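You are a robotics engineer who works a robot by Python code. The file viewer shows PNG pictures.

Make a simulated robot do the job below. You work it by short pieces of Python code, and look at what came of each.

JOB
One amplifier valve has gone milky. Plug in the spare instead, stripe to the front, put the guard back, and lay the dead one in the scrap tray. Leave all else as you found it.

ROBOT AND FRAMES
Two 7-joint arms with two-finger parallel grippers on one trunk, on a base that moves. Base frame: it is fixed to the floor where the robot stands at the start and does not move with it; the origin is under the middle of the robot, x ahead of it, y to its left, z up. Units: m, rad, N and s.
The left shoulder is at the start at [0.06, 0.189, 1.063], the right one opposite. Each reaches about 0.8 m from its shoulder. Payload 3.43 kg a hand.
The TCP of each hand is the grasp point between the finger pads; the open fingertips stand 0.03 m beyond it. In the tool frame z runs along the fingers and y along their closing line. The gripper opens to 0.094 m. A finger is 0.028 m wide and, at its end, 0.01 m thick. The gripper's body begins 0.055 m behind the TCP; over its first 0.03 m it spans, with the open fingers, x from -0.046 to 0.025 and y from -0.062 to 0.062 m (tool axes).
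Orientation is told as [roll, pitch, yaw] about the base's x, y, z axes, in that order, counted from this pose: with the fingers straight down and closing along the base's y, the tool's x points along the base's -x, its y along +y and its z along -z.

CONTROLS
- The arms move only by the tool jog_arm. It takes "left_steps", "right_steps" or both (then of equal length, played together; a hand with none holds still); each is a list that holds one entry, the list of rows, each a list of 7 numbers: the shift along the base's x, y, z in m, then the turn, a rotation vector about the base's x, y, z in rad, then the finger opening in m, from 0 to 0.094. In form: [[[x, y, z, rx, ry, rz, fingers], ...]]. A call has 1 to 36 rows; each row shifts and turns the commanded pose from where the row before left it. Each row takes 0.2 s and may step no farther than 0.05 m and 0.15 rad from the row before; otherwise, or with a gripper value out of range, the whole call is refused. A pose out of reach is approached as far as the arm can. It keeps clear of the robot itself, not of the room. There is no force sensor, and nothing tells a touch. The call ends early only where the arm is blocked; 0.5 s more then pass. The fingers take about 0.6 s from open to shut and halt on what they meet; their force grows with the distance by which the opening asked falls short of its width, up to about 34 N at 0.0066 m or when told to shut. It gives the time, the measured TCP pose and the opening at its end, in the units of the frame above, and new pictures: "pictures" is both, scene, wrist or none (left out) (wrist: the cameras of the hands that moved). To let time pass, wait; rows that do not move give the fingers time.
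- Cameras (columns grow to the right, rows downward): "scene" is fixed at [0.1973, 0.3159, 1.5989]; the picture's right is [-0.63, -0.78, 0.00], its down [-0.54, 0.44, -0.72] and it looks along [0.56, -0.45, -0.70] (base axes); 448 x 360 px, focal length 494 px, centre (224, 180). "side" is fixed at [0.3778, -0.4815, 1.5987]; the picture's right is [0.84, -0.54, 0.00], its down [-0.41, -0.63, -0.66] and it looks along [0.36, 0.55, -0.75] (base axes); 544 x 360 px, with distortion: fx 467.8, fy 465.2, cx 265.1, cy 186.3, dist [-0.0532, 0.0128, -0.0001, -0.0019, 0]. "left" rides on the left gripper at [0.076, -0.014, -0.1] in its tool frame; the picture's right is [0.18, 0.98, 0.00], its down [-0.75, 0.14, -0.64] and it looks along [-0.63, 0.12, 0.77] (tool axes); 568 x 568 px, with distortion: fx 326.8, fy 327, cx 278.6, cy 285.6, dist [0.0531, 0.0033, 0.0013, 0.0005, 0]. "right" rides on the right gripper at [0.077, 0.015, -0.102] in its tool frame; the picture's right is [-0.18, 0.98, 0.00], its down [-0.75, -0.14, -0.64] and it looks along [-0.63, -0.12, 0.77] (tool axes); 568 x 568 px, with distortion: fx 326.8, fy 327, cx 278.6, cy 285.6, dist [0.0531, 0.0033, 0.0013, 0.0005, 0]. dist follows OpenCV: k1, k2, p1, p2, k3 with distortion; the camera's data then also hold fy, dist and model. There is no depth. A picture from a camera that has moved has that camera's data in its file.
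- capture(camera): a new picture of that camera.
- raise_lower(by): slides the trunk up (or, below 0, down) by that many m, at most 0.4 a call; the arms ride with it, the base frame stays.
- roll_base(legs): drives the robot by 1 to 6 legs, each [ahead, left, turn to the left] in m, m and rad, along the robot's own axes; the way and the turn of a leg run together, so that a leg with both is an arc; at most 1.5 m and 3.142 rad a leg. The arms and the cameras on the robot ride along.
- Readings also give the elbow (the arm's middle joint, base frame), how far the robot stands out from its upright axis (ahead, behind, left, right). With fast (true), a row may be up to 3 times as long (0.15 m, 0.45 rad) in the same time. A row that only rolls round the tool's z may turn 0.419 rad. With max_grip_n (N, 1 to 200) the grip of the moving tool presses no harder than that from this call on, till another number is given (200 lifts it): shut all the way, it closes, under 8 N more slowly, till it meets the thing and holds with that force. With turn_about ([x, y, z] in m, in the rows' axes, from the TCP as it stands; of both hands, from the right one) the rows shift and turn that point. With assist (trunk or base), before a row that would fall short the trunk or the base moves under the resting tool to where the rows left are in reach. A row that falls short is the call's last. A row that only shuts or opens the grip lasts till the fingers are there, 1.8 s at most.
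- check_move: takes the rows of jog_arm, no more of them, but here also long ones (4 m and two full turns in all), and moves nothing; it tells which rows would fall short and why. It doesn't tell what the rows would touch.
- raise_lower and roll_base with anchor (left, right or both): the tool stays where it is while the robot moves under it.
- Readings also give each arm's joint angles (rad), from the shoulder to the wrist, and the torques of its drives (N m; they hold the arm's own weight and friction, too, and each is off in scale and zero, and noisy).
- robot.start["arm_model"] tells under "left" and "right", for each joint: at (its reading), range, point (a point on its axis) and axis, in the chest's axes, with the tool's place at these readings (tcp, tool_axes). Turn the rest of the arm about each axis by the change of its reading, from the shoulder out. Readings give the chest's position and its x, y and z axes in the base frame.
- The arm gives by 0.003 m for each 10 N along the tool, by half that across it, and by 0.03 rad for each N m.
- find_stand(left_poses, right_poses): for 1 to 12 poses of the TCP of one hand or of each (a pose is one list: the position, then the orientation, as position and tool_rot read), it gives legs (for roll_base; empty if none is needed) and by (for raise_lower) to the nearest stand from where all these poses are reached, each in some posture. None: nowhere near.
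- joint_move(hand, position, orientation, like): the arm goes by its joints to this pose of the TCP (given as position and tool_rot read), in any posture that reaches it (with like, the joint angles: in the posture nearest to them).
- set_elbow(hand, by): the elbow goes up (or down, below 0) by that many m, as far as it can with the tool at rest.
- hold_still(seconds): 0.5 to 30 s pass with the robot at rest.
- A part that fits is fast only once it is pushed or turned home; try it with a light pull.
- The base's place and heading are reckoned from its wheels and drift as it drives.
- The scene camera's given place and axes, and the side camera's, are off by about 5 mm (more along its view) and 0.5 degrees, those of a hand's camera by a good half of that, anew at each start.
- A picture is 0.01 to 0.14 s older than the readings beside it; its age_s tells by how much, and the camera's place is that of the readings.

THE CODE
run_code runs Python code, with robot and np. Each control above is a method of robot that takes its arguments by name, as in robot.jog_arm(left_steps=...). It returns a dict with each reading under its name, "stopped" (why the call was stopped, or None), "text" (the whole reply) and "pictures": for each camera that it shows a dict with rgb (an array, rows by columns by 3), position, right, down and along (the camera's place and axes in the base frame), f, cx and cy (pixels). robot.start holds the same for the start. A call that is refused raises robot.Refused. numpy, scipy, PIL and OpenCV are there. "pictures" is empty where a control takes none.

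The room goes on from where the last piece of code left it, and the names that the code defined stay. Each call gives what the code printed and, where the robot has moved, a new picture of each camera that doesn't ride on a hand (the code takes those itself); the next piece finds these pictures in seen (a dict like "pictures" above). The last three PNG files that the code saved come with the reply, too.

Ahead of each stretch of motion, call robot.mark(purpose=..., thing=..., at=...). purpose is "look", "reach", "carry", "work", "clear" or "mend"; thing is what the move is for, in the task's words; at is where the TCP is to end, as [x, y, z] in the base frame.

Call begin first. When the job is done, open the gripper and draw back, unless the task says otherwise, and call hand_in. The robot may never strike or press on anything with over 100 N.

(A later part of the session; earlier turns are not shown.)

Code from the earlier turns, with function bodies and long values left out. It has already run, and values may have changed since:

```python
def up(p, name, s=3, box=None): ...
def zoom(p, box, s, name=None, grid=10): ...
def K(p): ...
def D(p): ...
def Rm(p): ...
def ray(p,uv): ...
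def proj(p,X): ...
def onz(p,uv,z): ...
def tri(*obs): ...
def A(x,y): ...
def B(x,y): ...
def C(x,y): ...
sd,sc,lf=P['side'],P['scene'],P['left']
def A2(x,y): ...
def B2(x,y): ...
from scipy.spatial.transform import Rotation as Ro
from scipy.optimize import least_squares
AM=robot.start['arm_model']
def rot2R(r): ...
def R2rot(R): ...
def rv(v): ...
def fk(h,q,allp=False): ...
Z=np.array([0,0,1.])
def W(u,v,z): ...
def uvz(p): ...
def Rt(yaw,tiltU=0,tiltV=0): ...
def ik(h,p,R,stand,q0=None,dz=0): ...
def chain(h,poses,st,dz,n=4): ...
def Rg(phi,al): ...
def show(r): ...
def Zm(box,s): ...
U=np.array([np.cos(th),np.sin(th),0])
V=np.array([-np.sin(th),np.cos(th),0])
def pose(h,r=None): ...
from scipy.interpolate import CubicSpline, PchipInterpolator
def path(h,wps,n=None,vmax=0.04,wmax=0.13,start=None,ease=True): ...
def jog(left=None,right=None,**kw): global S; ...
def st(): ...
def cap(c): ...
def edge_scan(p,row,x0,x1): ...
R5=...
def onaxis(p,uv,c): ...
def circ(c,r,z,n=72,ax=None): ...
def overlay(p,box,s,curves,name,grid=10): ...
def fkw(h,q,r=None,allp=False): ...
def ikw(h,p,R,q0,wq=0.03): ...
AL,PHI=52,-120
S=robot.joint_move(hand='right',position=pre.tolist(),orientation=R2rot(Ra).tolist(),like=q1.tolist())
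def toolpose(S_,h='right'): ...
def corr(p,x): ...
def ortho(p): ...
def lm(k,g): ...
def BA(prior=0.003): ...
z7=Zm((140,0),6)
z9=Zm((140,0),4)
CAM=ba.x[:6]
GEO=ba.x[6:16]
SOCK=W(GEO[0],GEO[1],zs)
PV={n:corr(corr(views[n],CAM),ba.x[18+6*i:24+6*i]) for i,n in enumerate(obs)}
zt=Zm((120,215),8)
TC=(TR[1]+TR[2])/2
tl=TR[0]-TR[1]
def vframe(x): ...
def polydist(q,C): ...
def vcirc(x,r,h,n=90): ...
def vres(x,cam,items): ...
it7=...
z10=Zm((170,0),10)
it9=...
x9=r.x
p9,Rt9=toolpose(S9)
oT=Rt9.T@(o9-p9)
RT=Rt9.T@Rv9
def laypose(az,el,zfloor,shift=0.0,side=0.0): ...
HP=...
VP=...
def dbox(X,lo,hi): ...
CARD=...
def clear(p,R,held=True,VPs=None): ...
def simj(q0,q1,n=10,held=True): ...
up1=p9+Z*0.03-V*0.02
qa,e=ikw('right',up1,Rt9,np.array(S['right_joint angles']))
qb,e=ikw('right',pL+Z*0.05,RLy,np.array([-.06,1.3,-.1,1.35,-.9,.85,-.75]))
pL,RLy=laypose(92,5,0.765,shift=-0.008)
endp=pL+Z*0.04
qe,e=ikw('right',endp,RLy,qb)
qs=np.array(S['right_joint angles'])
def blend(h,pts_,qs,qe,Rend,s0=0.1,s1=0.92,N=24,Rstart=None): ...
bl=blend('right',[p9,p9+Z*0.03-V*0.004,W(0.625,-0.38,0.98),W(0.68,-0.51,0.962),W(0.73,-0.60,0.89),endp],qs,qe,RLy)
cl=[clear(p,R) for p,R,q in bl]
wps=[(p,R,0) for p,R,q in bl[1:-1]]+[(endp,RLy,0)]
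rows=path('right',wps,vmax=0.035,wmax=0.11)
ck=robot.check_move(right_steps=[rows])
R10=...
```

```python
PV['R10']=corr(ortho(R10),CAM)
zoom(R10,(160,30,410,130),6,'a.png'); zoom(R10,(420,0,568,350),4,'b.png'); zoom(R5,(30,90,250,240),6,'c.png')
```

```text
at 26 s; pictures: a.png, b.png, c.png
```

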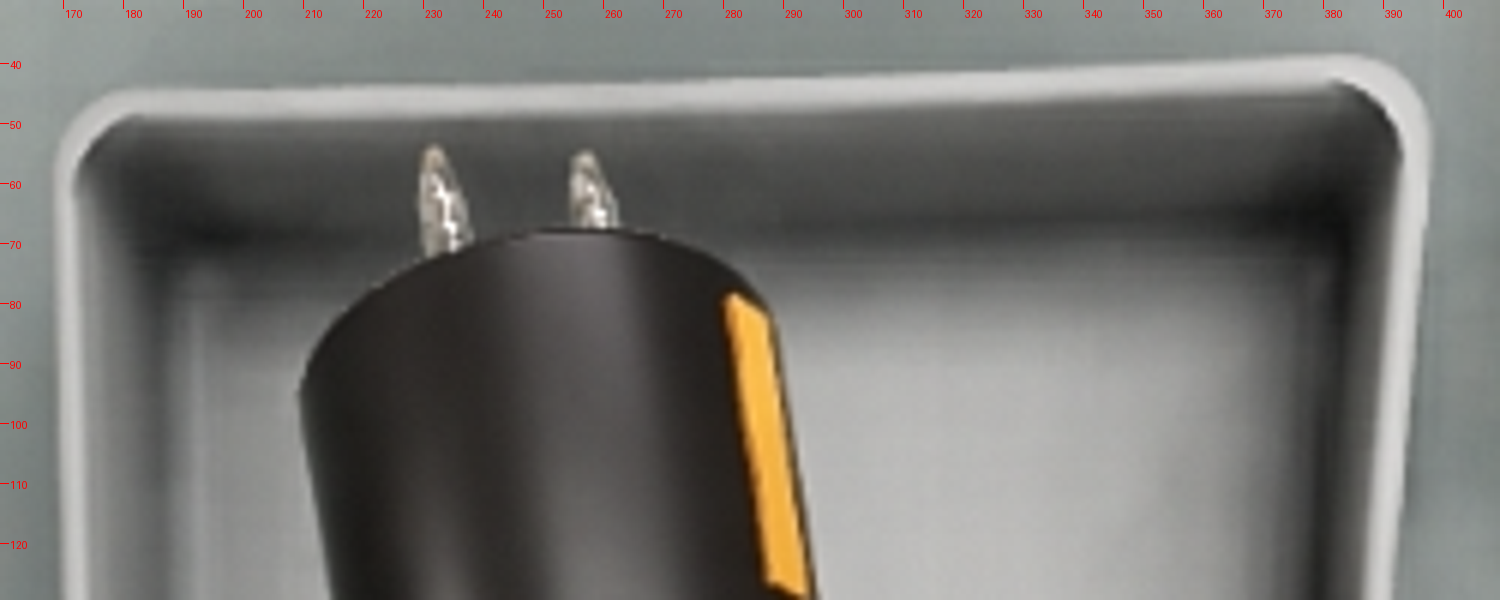

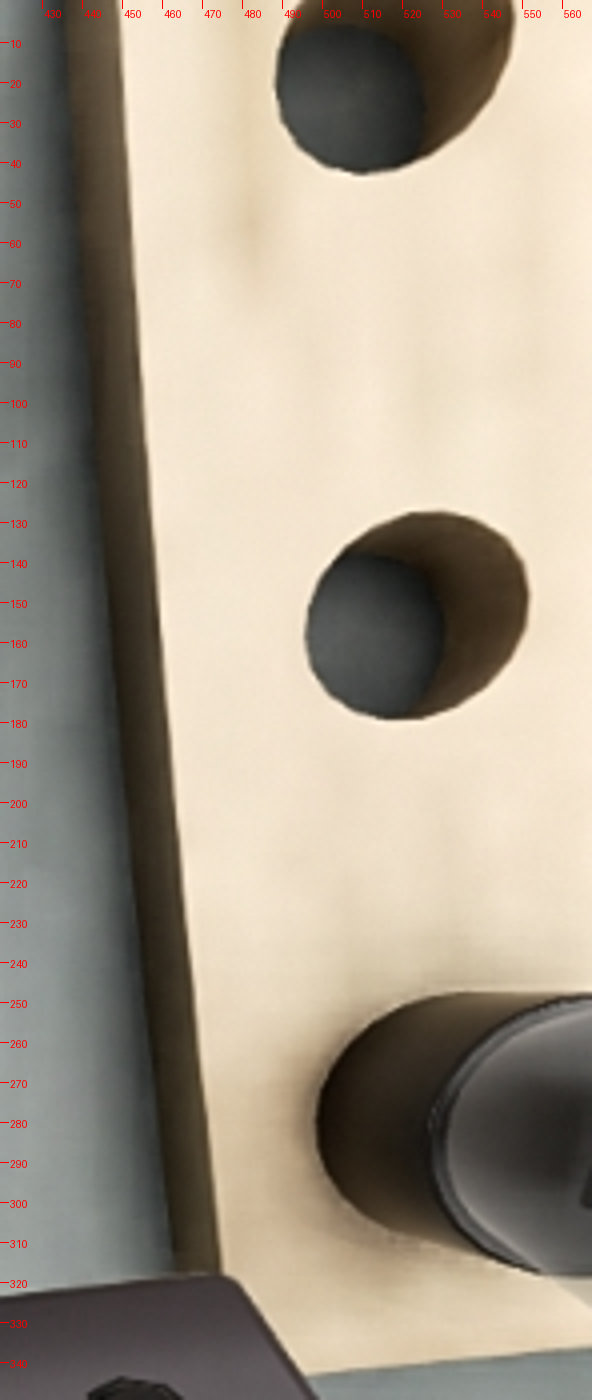

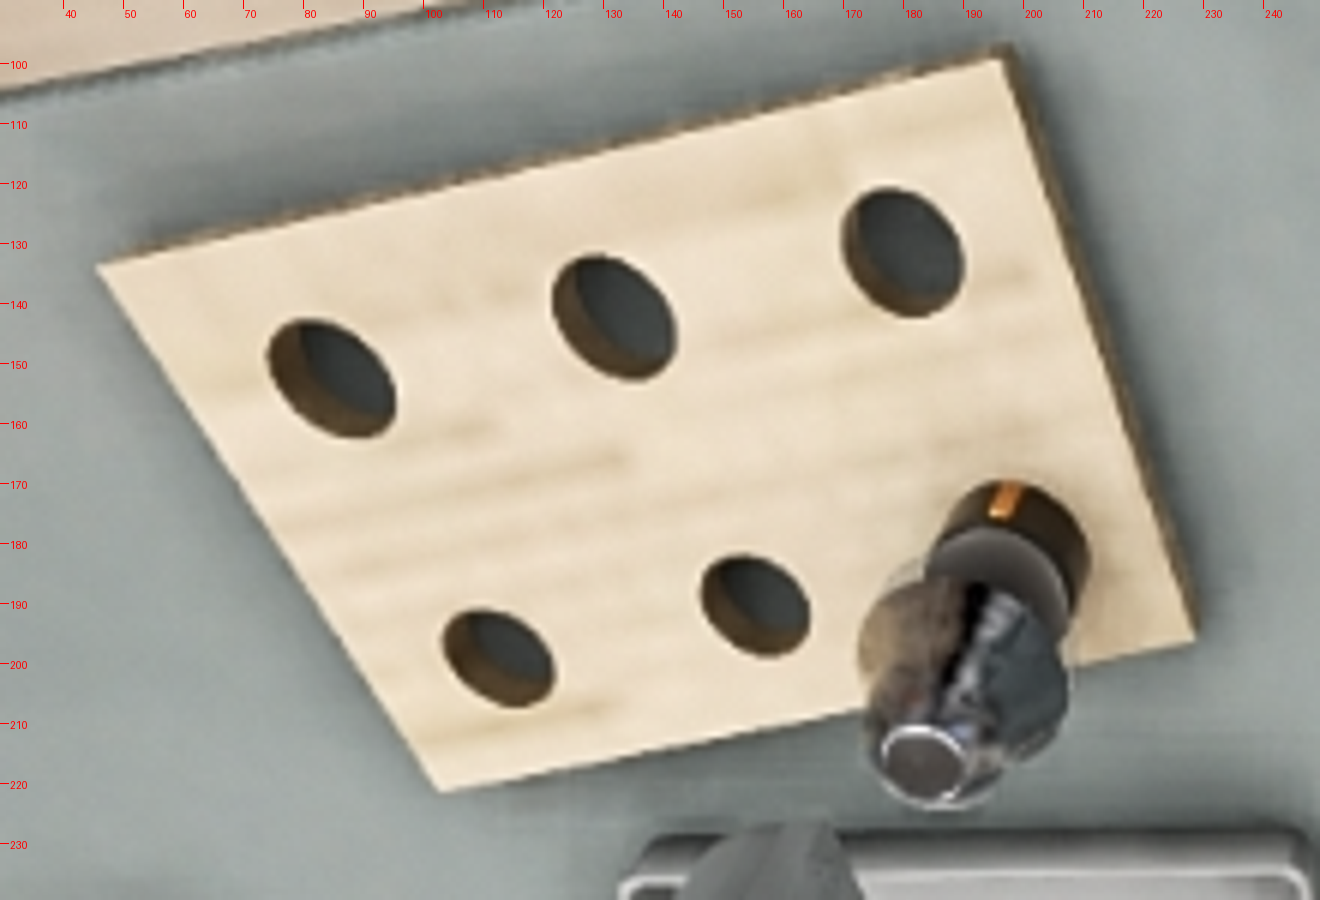

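```python
ya=Zm((160,30),6); yb=Zm((420,0),4); yc=Zm((30,90),6); P10=PV['R10']; P5=PV['R5']
X,e=tri((P5,yc(756,605)),(P10,yb(417,615))); print('hole',uvz(X),e); zb_=X[2]
X,e=tri((P5,zt(108,184)),(P10,ya(1400,85))); print('tray FR rim',uvz(X),e); zr=X[2]
print('block top edge',[uvz(onz(P10,yb(*q),zb_)) for q in [(120,20),(160,620),(221,1260)]])
for z in (0.756,0.760,0.764): print(z,'block bottom edge',[uvz(onz(P10,yb(*q),z))[:2] for q in [(70,20),(108,620),(172,1260)]])
print('rim inner',[uvz(onz(P10,ya(*q),zr))[:2] for q in [(400,117),(1100,96),(86,500),(1371,500)]])
for z in (0.760,0.764,0.768): print(z,'floor',[uvz(onz(P10,ya(*q),z))[:2] for q in [(350,245),(1100,232),(165,500),(1318,500)]])
o10=pose('right')[0]+pose('right')[1]@oT; a10=pose('right')[1]@RT[:,2]; print('valve base',uvz(o10),'pins',uvz(o10-0.0125*a10),'top',uvz(o10+0.104*a10))
```

```text
hole [ 0.6079 -0.6513  0.7735] [[-1.4, 0.0], [-1.7, 3.9]]
tray FR rim [ 0.6697 -0.7121  0.7838] [[-0.8, 0.2], [-0.4, 3.2]]
block top edge [array([ 0.6387, -0.7296,  0.7735]), array([ 0.6373, -0.6583,  0.7735]), array([ 0.6356, -0.5707,  0.7735])]
0.756 block bottom edge [array([ 0.6375, -0.7409]), array([ 0.6367, -0.6629]), array([ 0.6347, -0.5669])]
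0.76 block bottom edge [array([ 0.6391, -0.7386]), array([ 0.6383, -0.6621]), array([ 0.6364, -0.5679])]
0.764 block bottom edge [array([ 0.6407, -0.7364]), array([ 0.6399, -0.6613]), array([ 0.638, -0.569])]
rim inner [array([ 0.7517, -0.7276]), array([ 0.6931, -0.7177]), array([ 0.7851, -0.7026]), array([ 0.6741, -0.6827])]
0.76 floor [array([ 0.7625, -0.7312]), array([ 0.6906, -0.7187]), array([ 0.7853, -0.7117]), array([ 0.6728, -0.6915])]
0.764 floor [array([ 0.7617, -0.7291]), array([ 0.6912, -0.7168]), array([ 0.7841, -0.7099]), array([ 0.6738, -0.6901])]
0.768 floor [array([ 0.7609, -0.727 ]), array([ 0.6918, -0.715 ]), array([ 0.7829, -0.7082]), array([ 0.6747, -0.6888])]
valve base [ 0.7387 -0.6894  0.8223] pins [ 0.7391 -0.7019  0.8212] top [ 0.7356 -0.5859  0.8319]
at 26 s; pictures: none, as the robot has not moved
```

```python
pL,RLy=laypose(92,5,0.762,shift=-0.007); d=pL-pose('right')[0]; print(uvz(d))
jog(right=[[*(d*k),0,0,0,0] for k in (0.25,0.35,0.25,0.1,0.05)])
R11=cap('right'); S11=S; up(R11,'a.png',2); zoom(seen['side'],(380,220,544,360),6,'b.png')
```

```text
[-0.0001  0.0001 -0.0434]
stopped None t 27.1
left uvz [ 0.5998 -0.0237  1.1171] rot [0.0, 0.0, -1.187] w 0.0157 q [0.333, 0.182, 0.192, 1.829, 0.0, 0.937, -1.902] tau [0.36, -12.28, -9.13, -5.12, 0.0, -0.07, -0.14]
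right uvz [ 0.7371 -0.6121  0.7976] rot [-0.002, 0.584, 1.973] w 0.0424 q [-0.04, 1.449, -0.157, 1.37, -0.953, 0.744, -0.745] tau [-0.43, -14.52, -7.54, -3.09, -0.05, -0.05, -0.02]
at 27 s; pictures: scene, side, a.png, b.png
```

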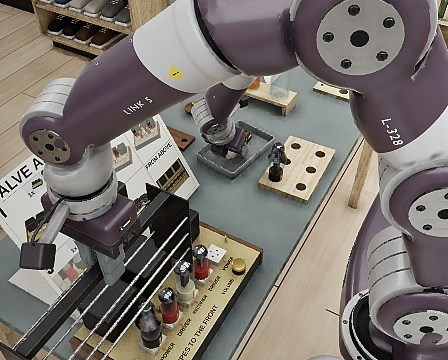

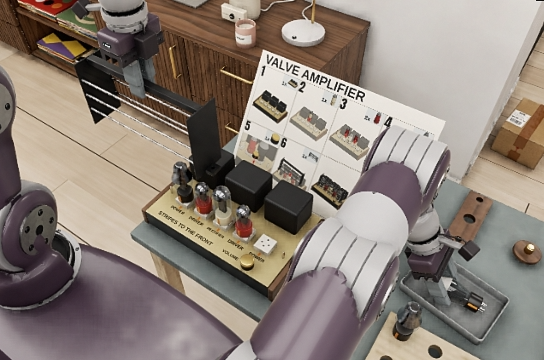

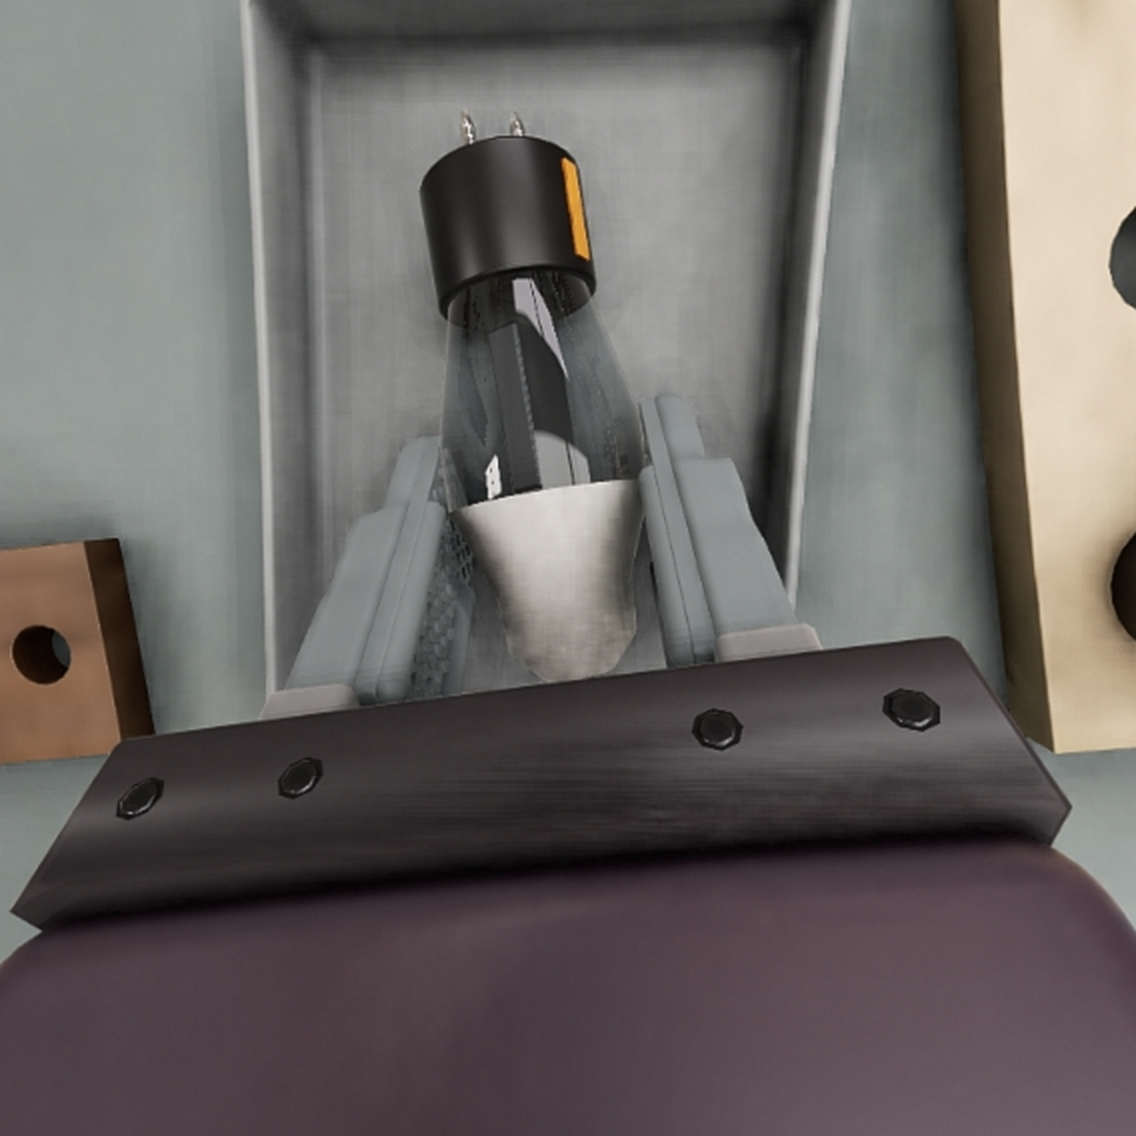

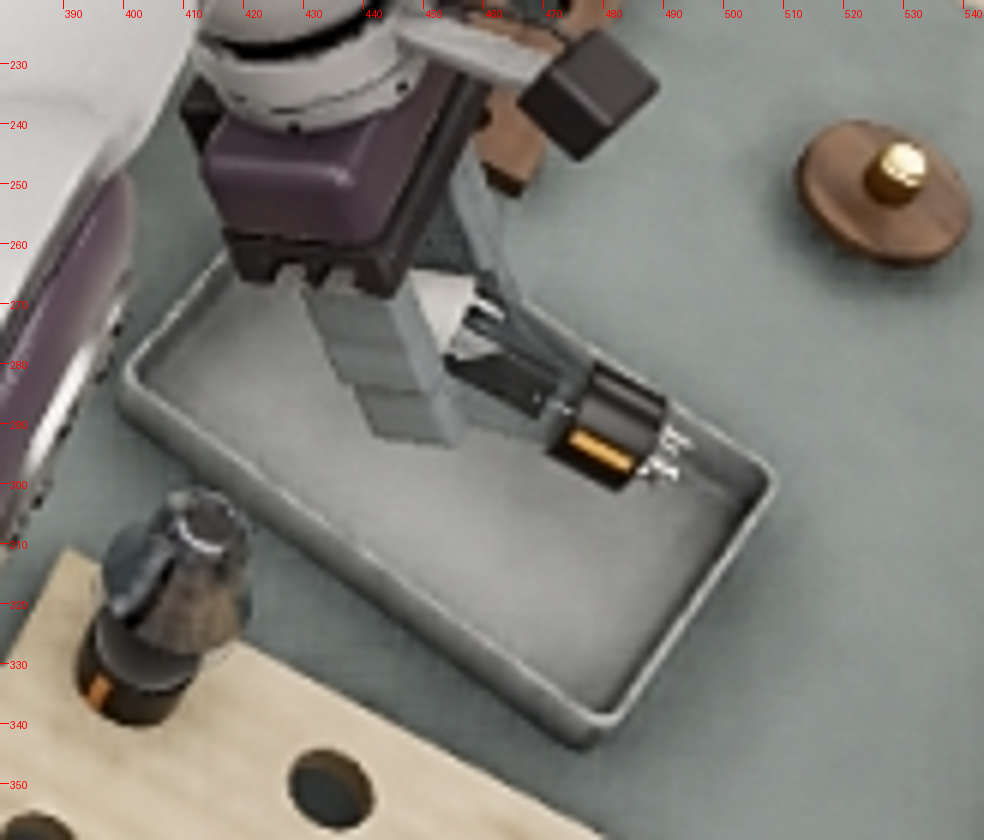

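```python
robot.mark(purpose='clear',thing='milky valve',at=(pose('right')[0]+0.08*Z).tolist())
jog(right=[[0,0,0,0,0,0,0.056]])
R12=cap('right'); up(R12,'a.png',1.5)
RB=0.0168
def fitspare():
    it5=[('c',RB,0,[yc(*q) for q in [(950,510),(985,486),(1020,481),(1060,500),(1087,545),(1085,585)]]),('p',(-0.017,0,0.011),yc(1005.5,499))]
    it10=[('c',RB,0,[yb(*q) for q in [(316,1120),(335,1060),(380,1015),(440,995),(335,1185),(385,1225)]])]
    f=lambda x: np.r_[vres(np.r_[x[:3],0,0,x[3]],P5,it5),vres(np.r_[x[:3],0,0,x[3]],P10,it10),(x[2]-0.7735)/0.001]
    r=least_squares(f,np.r_[W(.607,-.586,.7735),0],x_scale=0.001); print(uvz(r.x[:3]),np.degrees(r.x[3]),r.fun.round(1))
    f=lambda x: np.r_[vres(np.r_[x[:2],0.7735,0,0,x[2]],P5,it5)]
    r2=least_squares(f,np.r_[W(.607,-.586,.7735)[:2],0],x_scale=0.001); print(uvz(np.r_[r2.x[:2],0]),np.degrees(r2.x[2]),r2.fun.round(1))
    return r.x
xs=fitspare()
```

```text
stopped None t 27.7
left uvz [ 0.6003 -0.0238  1.1169] rot [0.0, 0.0, -1.187] w 0.0157 q [0.333, 0.183, 0.192, 1.827, 0.0, 0.937, -1.901] tau [0.56, -13.27, -9.21, -4.62, 0.0, -0.07, -0.15]
right uvz [ 0.737  -0.6118  0.7967] rot [0.0, 0.588, 1.975] w 0.0564 q [-0.042, 1.454, -0.157, 1.365, -0.953, 0.747, -0.745] tau [0.34, -16.32, -8.27, -2.95, -0.16, 0.17, -0.03]
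[ 0.606  -0.5869  0.7738] -27.582201855294137 [-1.9 -1.3  0.3  1.3  1.8  2.   0.1 -0.1 -0.5  0.1  0.7  0.3 -0.8 -1.1
  0.3]
[ 0.6072 -0.5843  0.    ] -17.550832807128085 [ 0.2 -0.4  0.2  0.2 -0.1 -0.1  0.  -0.1]
at 28 s; pictures: scene, side, a.png
```

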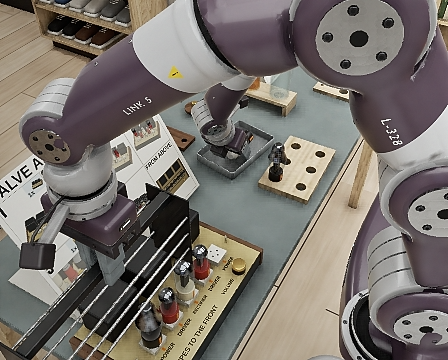

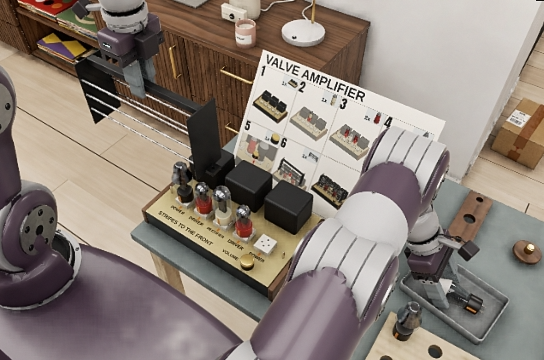

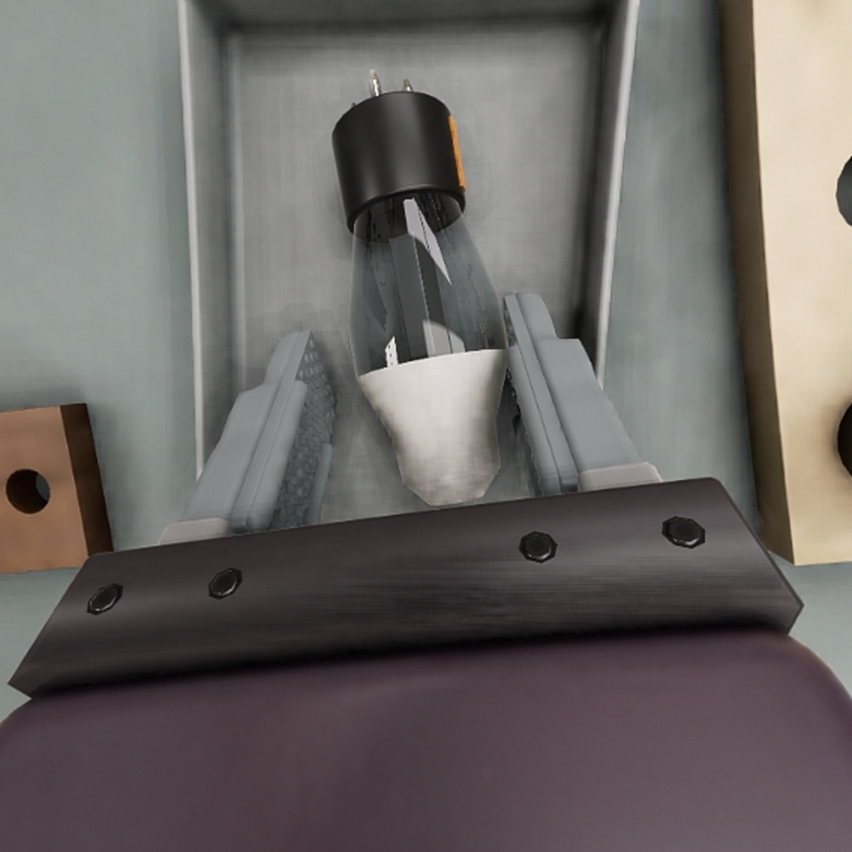

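```python
print('glass', uvz(onz(sc,(280,95),0.80)),uvz(onz(sc,(251,85),0.80)),uvz(onz(sc,(285,114),0.76)),uvz(onz(sc,(234,98),0.76)))
Sc=W(0.6066,-0.5856,0.7735); YS=-17.5
Rs=Rg(PHI+YS,AL); sp=Sc+Z*0.061-0.014*Rs[:,2]; spre=sp-0.07*Rs[:,2]
qe,e=ikw('right',spre,Rs,np.array([.75,.8,.35,2.1,-1.5,-.9,-.1])); print(qe,e, ikw('right',sp,Rs,qe))
p0,Rr=pose('right'); qs=np.array(S['right_joint angles'])
bl=blend('right',[p0,p0+Z*0.045+V*0.006,W(0.705,-0.625,0.915),W(0.655,-0.655,0.945),W(0.595,-0.66,0.93),spre],qs,qe,Rs,s0=0.12,s1=0.93)
cl=[clear(p,R,False) for p,R,q in bl]
for (p,R,q),c_ in zip(bl,cl): print(uvz(p).round(3),q.round(2),{k_:round(float(c_[k_]),3) for k_ in ['spare','card','low']},uvz(p+R@np.array([.077,.015,-.102])).round(2))
wps=[(p,R,0.056 if i<3 else 0.07) for i,(p,R,q) in enumerate(bl[1:-1])]+[(spre,Rs,0.07)]
rows=path('right',wps,vmax=0.035,wmax=0.12); print(len(rows)); ck=robot.check_move(right_steps=[rows]); print(ck['text'])
```

```text
glass [ 0.7222 -0.8752  0.8   ] [ 0.816  -0.8809  0.8   ] [ 0.6928 -0.8516  0.76  ] [ 0.8551 -0.8512  0.76  ]
[ 0.8982  0.8729  0.3522  2.0309 -1.5536 -0.9064 -0.1463] 0.0 (array([ 0.7054,  1.0012,  0.3886,  1.9102, -1.3321, -0.938 , -0.1966]), np.float64(0.0))
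[ 0.737 -0.612  0.797] [-0.04  1.38 -0.01  1.3  -0.96  0.75 -0.75] {'spare': 0.048, 'card': 0.023, 'low': 0.764} [ 0.72 -0.62  0.92]
[ 0.738 -0.609  0.81 ] [-0.05  1.43 -0.19  1.42 -0.95  0.75 -0.75] {'spare': 0.049, 'card': 0.027, 'low': 0.778} [ 0.72 -0.62  0.94]
[ 0.738 -0.607  0.824] [-0.05  1.4  -0.21  1.46 -0.94  0.76 -0.76] {'spare': 0.049, 'card': 0.033, 'low': 0.791} [ 0.72 -0.61  0.95]
[ 0.737 -0.606  0.837] [-0.05  1.36 -0.22  1.5  -0.93  0.76 -0.76] {'spare': 0.049, 'card': 0.039, 'low': 0.804} [ 0.72 -0.61  0.96]
[ 0.736 -0.606  0.849] [-0.05  1.32 -0.22  1.55 -0.95  0.75 -0.74] {'spare': 0.051, 'card': 0.047, 'low': 0.816} [ 0.72 -0.61  0.98]
[ 0.733 -0.607  0.862] [-0.02  1.24 -0.21  1.66 -1.    0.63 -0.7 ] {'spare': 0.044, 'card': 0.059, 'low': 0.827} [ 0.71 -0.62  0.99]
[ 0.728 -0.61   0.876] [ 0.01  1.17 -0.21  1.75 -1.03  0.54 -0.67] {'spare': 0.04, 'card': 0.072, 'low': 0.839} [ 0.7  -0.63  1.  ]
[ 0.723 -0.614  0.888] [ 0.04  1.1  -0.21  1.83 -1.06  0.46 -0.64] {'spare': 0.039, 'card': 0.086, 'low': 0.85} [ 0.69 -0.64  1.01]
[ 0.716 -0.618  0.9  ] [ 0.08  1.04 -0.21  1.9  -1.09  0.37 -0.61] {'spare': 0.044, 'card': 0.102, 'low': 0.861} [ 0.68 -0.66  1.02]
[ 0.709 -0.623  0.91 ] [ 0.12  0.99 -0.21  1.97 -1.12  0.28 -0.58] {'spare': 0.051, 'card': 0.119, 'low': 0.87} [ 0.67 -0.67  1.02]
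[ 0.702 -0.627  0.918] [ 0.17  0.94 -0.21  2.03 -1.16  0.18 -0.54] {'spare': 0.052, 'card': 0.137, 'low': 0.878} [ 0.65 -0.68  1.03]
[ 0.693 -0.633  0.927] [ 0.23  0.9  -0.21  2.09 -1.19  0.08 -0.5 ] {'spare': 0.046, 'card': 0.157, 'low': 0.886} [ 0.64 -0.69  1.03]
[ 0.683 -0.64   0.935] [ 0.29  0.87 -0.21  2.14 -1.23 -0.02 -0.47] {'spare': 0.04, 'card': 0.177, 'low': 0.894} [ 0.62 -0.71  1.03]
[ 0.672 -0.647  0.941] [ 0.36  0.84 -0.21  2.19 -1.27 -0.12 -0.43] {'spare': 0.037, 'card': 0.191, 'low': 0.899} [ 0.6  -0.72  1.03]
[ 0.66  -0.653  0.945] [ 0.43  0.82 -0.21  2.23 -1.3  -0.23 -0.39] {'spare': 0.034, 'card': 0.203, 'low': 0.902} [ 0.59 -0.73  1.02]
[ 0.649 -0.657  0.945] [ 0.5   0.83 -0.21  2.26 -1.34 -0.33 -0.36] {'spare': 0.032, 'card': 0.213, 'low': 0.901} [ 0.57 -0.73  1.01]
[ 0.636 -0.66   0.943] [ 0.57  0.84 -0.21  2.29 -1.37 -0.42 -0.32] {'spare': 0.031, 'card': 0.223, 'low': 0.9} [ 0.55 -0.74  1.  ]
[ 0.622 -0.662  0.94 ] [ 0.64  0.86 -0.21  2.31 -1.41 -0.52 -0.29] {'spare': 0.03, 'card': 0.234, 'low': 0.897} [ 0.53 -0.74  0.99]
[ 0.608 -0.662  0.935] [ 0.71  0.89 -0.21  2.33 -1.44 -0.61 -0.26] {'spare': 0.028, 'card': 0.242, 'low': 0.894} [ 0.52 -0.74  0.97]
[ 0.596 -0.661  0.931] [ 0.77  0.93 -0.21  2.34 -1.47 -0.69 -0.23] {'spare': 0.025, 'card': 0.247, 'low': 0.891} [ 0.5  -0.74  0.96]
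[ 0.587 -0.657  0.925] [ 0.82  0.98 -0.21  2.35 -1.49 -0.77 -0.19] {'spare': 0.023, 'card': 0.25, 'low': 0.889} [ 0.49 -0.74  0.94]
[ 0.578 -0.652  0.918] [ 0.89  1.07 -0.22  2.32 -1.56 -0.9  -0.09] {'spare': 0.018, 'card': 0.251, 'low': 0.883} [ 0.47 -0.72  0.92]
[ 0.57  -0.646  0.908] [ 0.9   1.1  -0.22  2.31 -1.59 -0.91 -0.08] {'spare': 0.02, 'card': 0.248, 'low': 0.874} [ 0.47 -0.72  0.91]
[ 0.563 -0.639  0.898] [ 0.9   1.14 -0.21  2.33 -1.56 -0.91 -0.14] {'spare': 0.02, 'card': 0.244, 'low': 0.864} [ 0.46 -0.71  0.9 ]
[ 0.558 -0.63   0.886] [ 0.9   0.87  0.35  2.03 -1.55 -0.91 -0.15] {'spare': 0.025, 'card': 0.239, 'low': 0.852} [ 0.45 -0.71  0.89]
19
every row is in reach
at 28 s; pictures: scene, side
```

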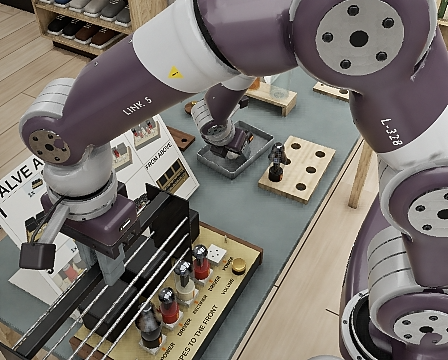

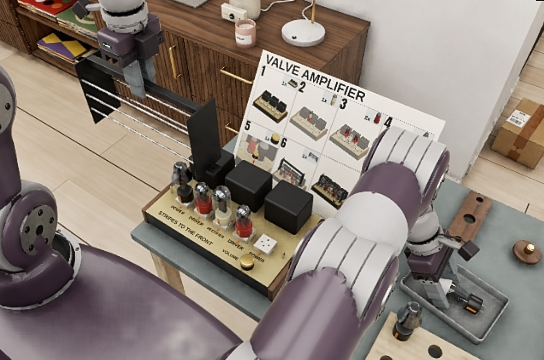

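```python
def boxpts(xr,yr,zr,n=5): return [np.array([x,y,z]) for x in np.linspace(*xr,n) for y in np.linspace(*yr,n) for z in np.linspace(*zr,n)]
HPd=np.array(boxpts((-.014,.014),(.028,.05),(-.055,.03))+boxpts((-.014,.014),(-.05,-.028),(-.055,.03))+boxpts((-.046,.025),(-.062,.062),(-.11,-.055),7)+boxpts((-.075,.045),(-.045,.045),(-.25,-.1),7)+boxpts((.055,.105),(-.012,.042),(-.135,-.085)))
def dspare(p,R):
    X=p+HPd@R.T-Sc; return np.hypot(np.maximum(0,np.hypot(X[:,0],X[:,1])-np.where(X[:,2]>0.085,0.016,0.022)),np.maximum(0,X[:,2]-0.105)).min()
ds=[round(dspare(p,R),3) for p,R,q in bl]; print(ds)
if min(ds)>0.02:
    robot.mark(purpose='reach',thing='spare valve',at=sp.tolist())
    jog(right=rows); print('want',uvz(spre),R2rot(Rs))
    S13=S; R13=cap('right'); up(R13,'a.png',2)
```

```text
[np.float64(0.046), np.float64(0.047), np.float64(0.051), np.float64(0.053), np.float64(0.053), np.float64(0.05), np.float64(0.05), np.float64(0.051), np.float64(0.048), np.float64(0.047), np.float64(0.045), np.float64(0.044), np.float64(0.041), np.float64(0.039), np.float64(0.037), np.float64(0.035), np.float64(0.032), np.float64(0.031), np.float64(0.031), np.float64(0.032), np.float64(0.033), np.float64(0.032), np.float64(0.03), np.float64(0.027), np.float64(0.028)]
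stopped None t 33.1
left uvz [ 0.6    -0.0239  1.1179] rot [0.0, 0.002, -1.187] w 0.0157 q [0.333, 0.185, 0.192, 1.826, 0.0, 0.937, -1.901] tau [0.52, -12.79, -9.23, -4.78, 0.03, -0.07, -0.17]
right uvz [ 0.5555 -0.6292  0.8852] rot [-0.007, -0.911, 1.133] w 0.0695 q [0.89, 1.03, 0.079, 2.197, -1.503, -0.911, -0.215] tau [0.13, -12.57, -5.33, 0.11, -0.13, -0.88, 0.01]
want [ 0.5578 -0.6303  0.8862] [ 0.     -0.9076  1.1275]
at 33 s; pictures: scene, side, a.png
```

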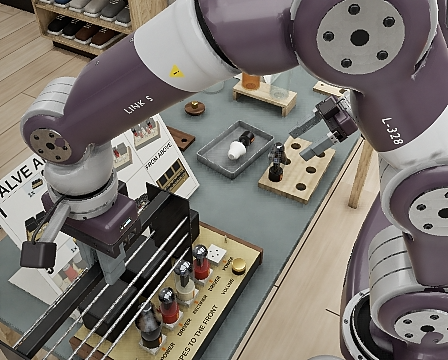

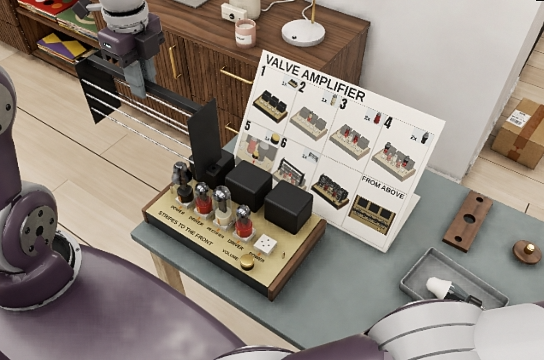

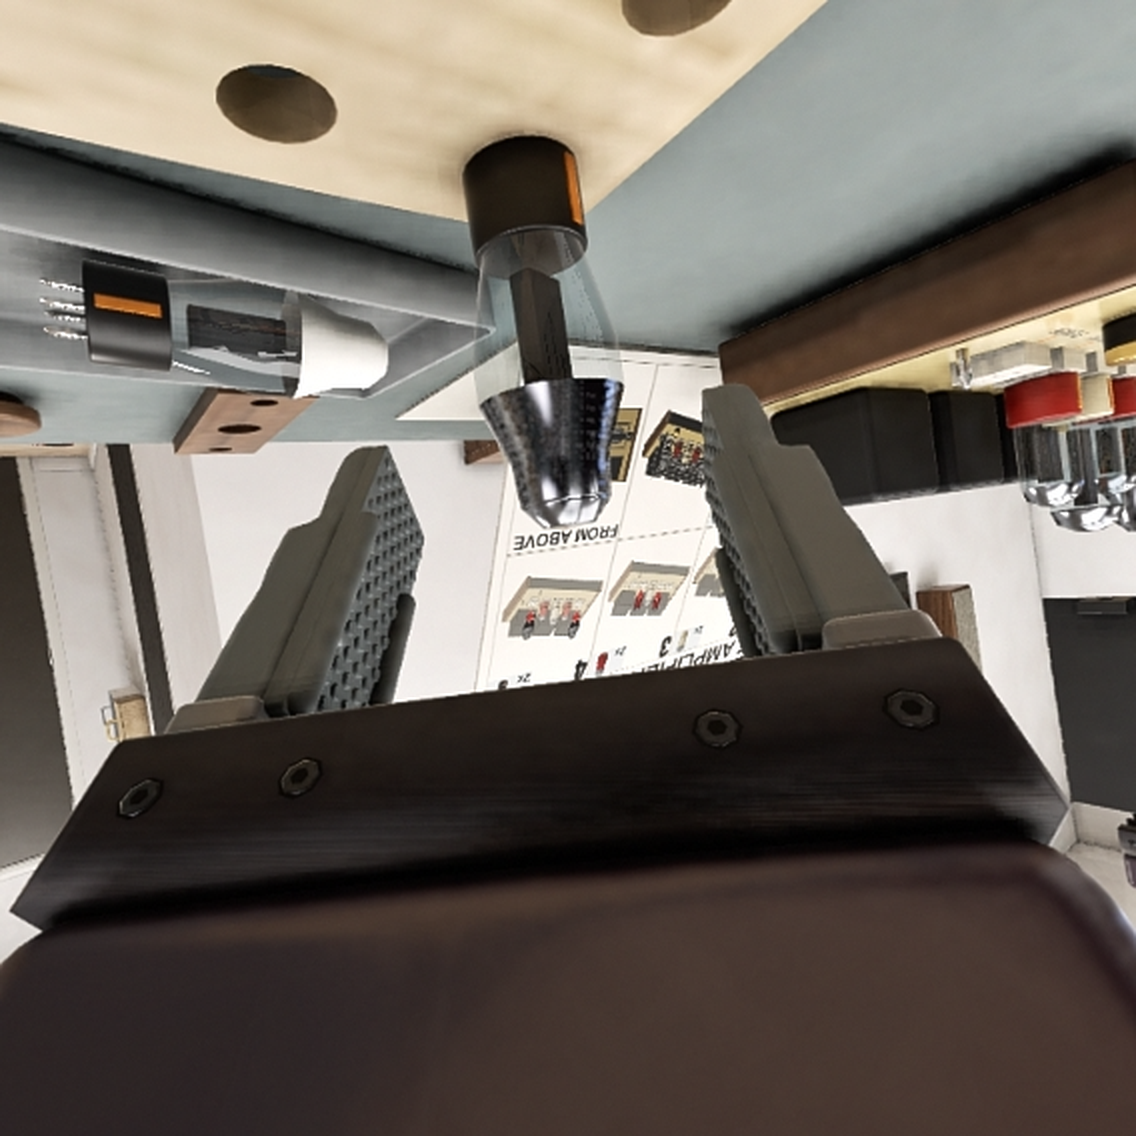

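```python
PV['R13']=corr(ortho(R13),CAM)
zoom(R13,(220,55,320,155),12,'a.png')
overlay(PV['R13'],(220,55,330,275),6,[vcirc(np.r_[Sc,0,0,0],r_,h_) for r_,h_ in [(RB,0),(RB,0.022),(0.0217,0.049),(0.0215,0.065),(0.0138,0.096),(0.008,0.103)]],'b.png')
```

```text
at 33 s; pictures: a.png, b.png
```

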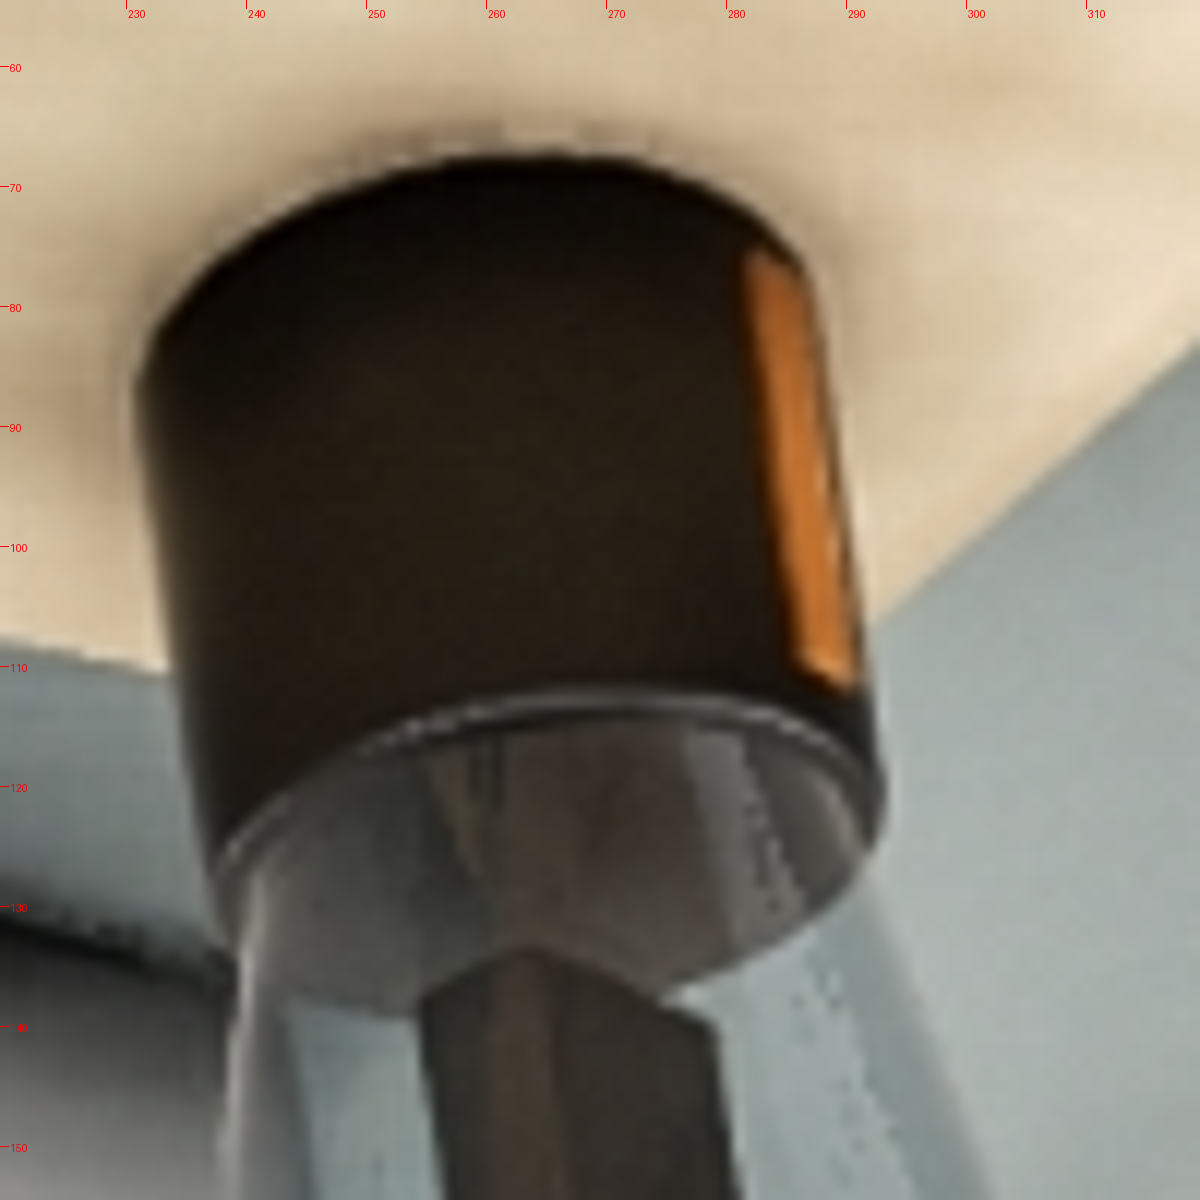

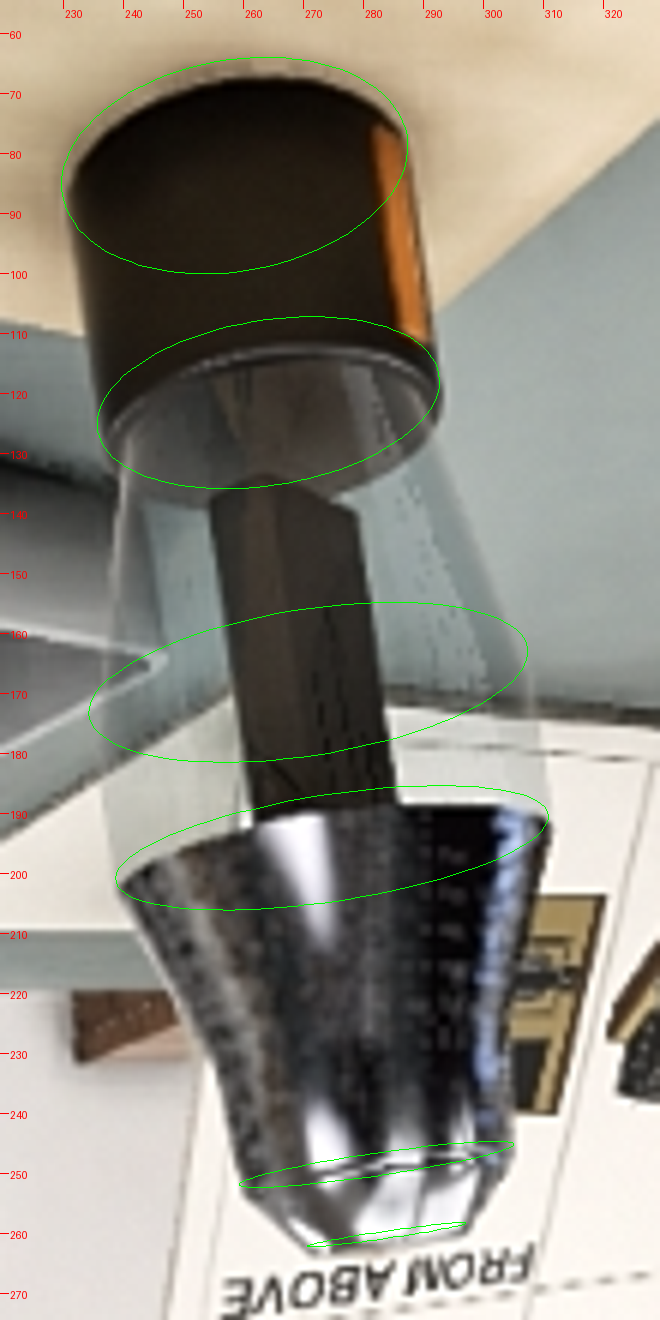

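```python
z7b=Zm((170,80),5)
def items(g,d):
    RB_,Rb,hg,sa,h1,h2=g; rs=RB_+0.0002; it=[]
    if 'bot' in d: it.append(('c',RB_,0,d['bot']))
    if 'sil' in d: it.append(('s',RB_,d['sil']))
    if 'belly' in d: it.append(('s',Rb,d['belly']))
    if 'getter' in d: it.append(('c',Rb-0.0002,hg,d['getter']))
    for k,(sg,h_) in dict(bl=(-1,h1),br=(1,h1),tl=(-1,h2),tr=(1,h2)).items():
        if k in d: it.append(('p',(-rs*np.cos(sa),sg*rs*np.sin(sa),h_),d[k]))
    if 'pinR' in d: it.append(('p',(0,-0.008,-PINL),d['pinR']))
    if 'pinF' in d: it.append(('p',(-0.0065,0,-PINL),d['pinF']))
    return it
PINL=0.0123
d7=dict(bot=it7[0][3],sil=it7[1][2],belly=it7[2][2],getter=it7[3][3],bl=z7(881,649),br=z7(913,660),tl=z7(917,935),tr=z7(953,940))
f=lambda x: np.r_[vres(np.r_[x[:3],0,0,x[3]],PV['R7'],items(x[4:],d7)),(x[:2]-SOCK[:2])/0.0002,(x[3]-GEO[3])/0.01]
r=least_squares(f,np.r_[SOCK,0,0.0168,0.0217,0.065,0.134,0.002,0.020],x_scale=0.001); VG=r.x[4:]; print('seated',uvz(r.x[:3]-SOCK),np.degrees(r.x[3]),VG,r.fun.round(1)); SEAT=r.x[:4]
f=lambda x: np.r_[vres(x,PV['R9'],items(VG,d9))]
d9=dict(bot=it9[0][3],sil=it9[1][2],belly=it9[2][2],getter=it9[3][3],bl=z10(1108,790),tl=z9(592,512),tr=z9(617,517),pinR=z10(617,550),pinF=z10(868,556))
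r=least_squares(f,x9,x_scale=0.001); print('R9',uvz(r.x[:3]-SOCK),np.degrees(r.x[3:]),r.fun.round(1))
w1=Zm((220,55),12); w2=Zm((220,55),6)
d13=dict(bot=[w1(*q) for q in [(155,330),(230,255),(330,192),(450,158),(560,153),(680,172),(770,228)]],sil=[w1(*q) for q in [(140,450),(165,620),(190,780),(822,330),(850,510),(876,700)]],
 belly=[w2(*q) for q in [(104,790),(537,730)]],getter=[w2(*q) for q in [(160,858),(250,827),(350,808),(450,803),(520,810)]],bl=w1(743,250),tl=w1(800,668),tr=w1(857,688))
r=least_squares(lambda x: np.r_[vres(np.r_[x[:3],0,0,x[3]],PV['R13'],items(VG,d13)),(x[2]-0.7742)/0.002],np.r_[Sc,np.radians(YS)],x_scale=0.001); print('spare',uvz(r.x[:3]),np.degrees(r.x[3]),r.fun.round(1)); x13=r.x
print(np.sqrt(np.diag(np.linalg.inv(r.jac.T@r.jac)))*0.4)
```

```text
seated [ 0.0001 -0.0001  0.0015] -0.1002700483922878 [0.0169 0.0219 0.0651 0.1062 0.0021 0.0203] [-0.2  0.6  0.7  0.4 -0.6 -1.6 -1.   0.4  0.7  0.5  0.1 -0.2  0.3  0.1
 -0.3 -0.1 -0.2  0.3 -0.2 -0.6 -0.4  0.7  0.7 -0.6 -0.4  0.6  0.5 -0.1
  0. ]
R9 [ 0.0006 -0.0002  0.0205] [-0.945 -0.205 -1.212] [ 0.2  0.3  0.1  0.1  0.3 -0.2 -1.1  0.3  0.6  0.9  0.8 -0.5 -0.3  0.3
 -1.1  0.  -0.1  0.1  0.2 -0.2  0.4 -0.4 -1.   0.8 -0.2 -0.2 -0.1 -0. ]
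spare [ 0.6074 -0.5848  0.7746] -18.746169110444974 [ 0.  -0.3  0.3  0.5  0.3  0.3 -0.3 -0.2 -0.2 -0.2 -0.2  0.1  0.1 -0.4
 -0.5 -0.1  0.1  0.1 -0.1 -0.2  0.5 -0.2  0.4 -0.6 -0.8 -0.1  0.2]
[0.0002 0.0003 0.0002 0.0129]
at 33 s; pictures: none, as the robot has not moved
```

```python
YS=-18.7; Sc=x13[:3].copy(); Rs=Rg(PHI+YS,AL); sp=Sc+Z*0.060-0.014*Rs[:,2]
rows=path('right',[(sp,Rs,0.056)],vmax=0.022)
jog(right=rows); print('want',uvz(sp),R2rot(Rs))
S14=S; R14=cap('right'); PV['R14']=corr(ortho(R14),CAM); pr,Rr=pose('right')
overlay(PV['R14'],(170,70,390,350),5,[vcirc(np.r_[Sc,0,0,0],r_,h_) for r_,h_ in [(VG[0],0),(0.0217,0.0651)]]+[np.array([pr+Rr@np.array([x,y,z]) for x,z in [(0.014,0),(0.014,0.03),(-0.014,0.03),(-0.014,0)]]) for y in (-S['right_width']/2,S['right_width']/2)],'b.png')
print('valve in tool',Rr.T@(Sc+Z*0.06-pr))
```

```text
stopped None t 35.0
left uvz [ 0.6001 -0.0237  1.1178] rot [0.0, 0.0, -1.186] w 0.0157 q [0.333, 0.185, 0.192, 1.826, 0.0, 0.937, -1.901] tau [0.52, -12.92, -9.21, -4.8, -0.01, -0.06, -0.16]
right uvz [ 0.6012 -0.5923  0.8425] rot [0.003, -0.906, 1.102] w 0.0562 q [0.688, 1.154, 0.115, 2.075, -1.262, -0.955, -0.246] tau [0.11, -12.61, -5.76, 0.01, -0.25, -0.84, 0.03]
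want [ 0.5991 -0.5921  0.8432] [-0.     -0.9076  1.1065]
valve in tool [0.0003 0.0016 0.0125]
at 35 s; pictures: scene, side, b.png
```

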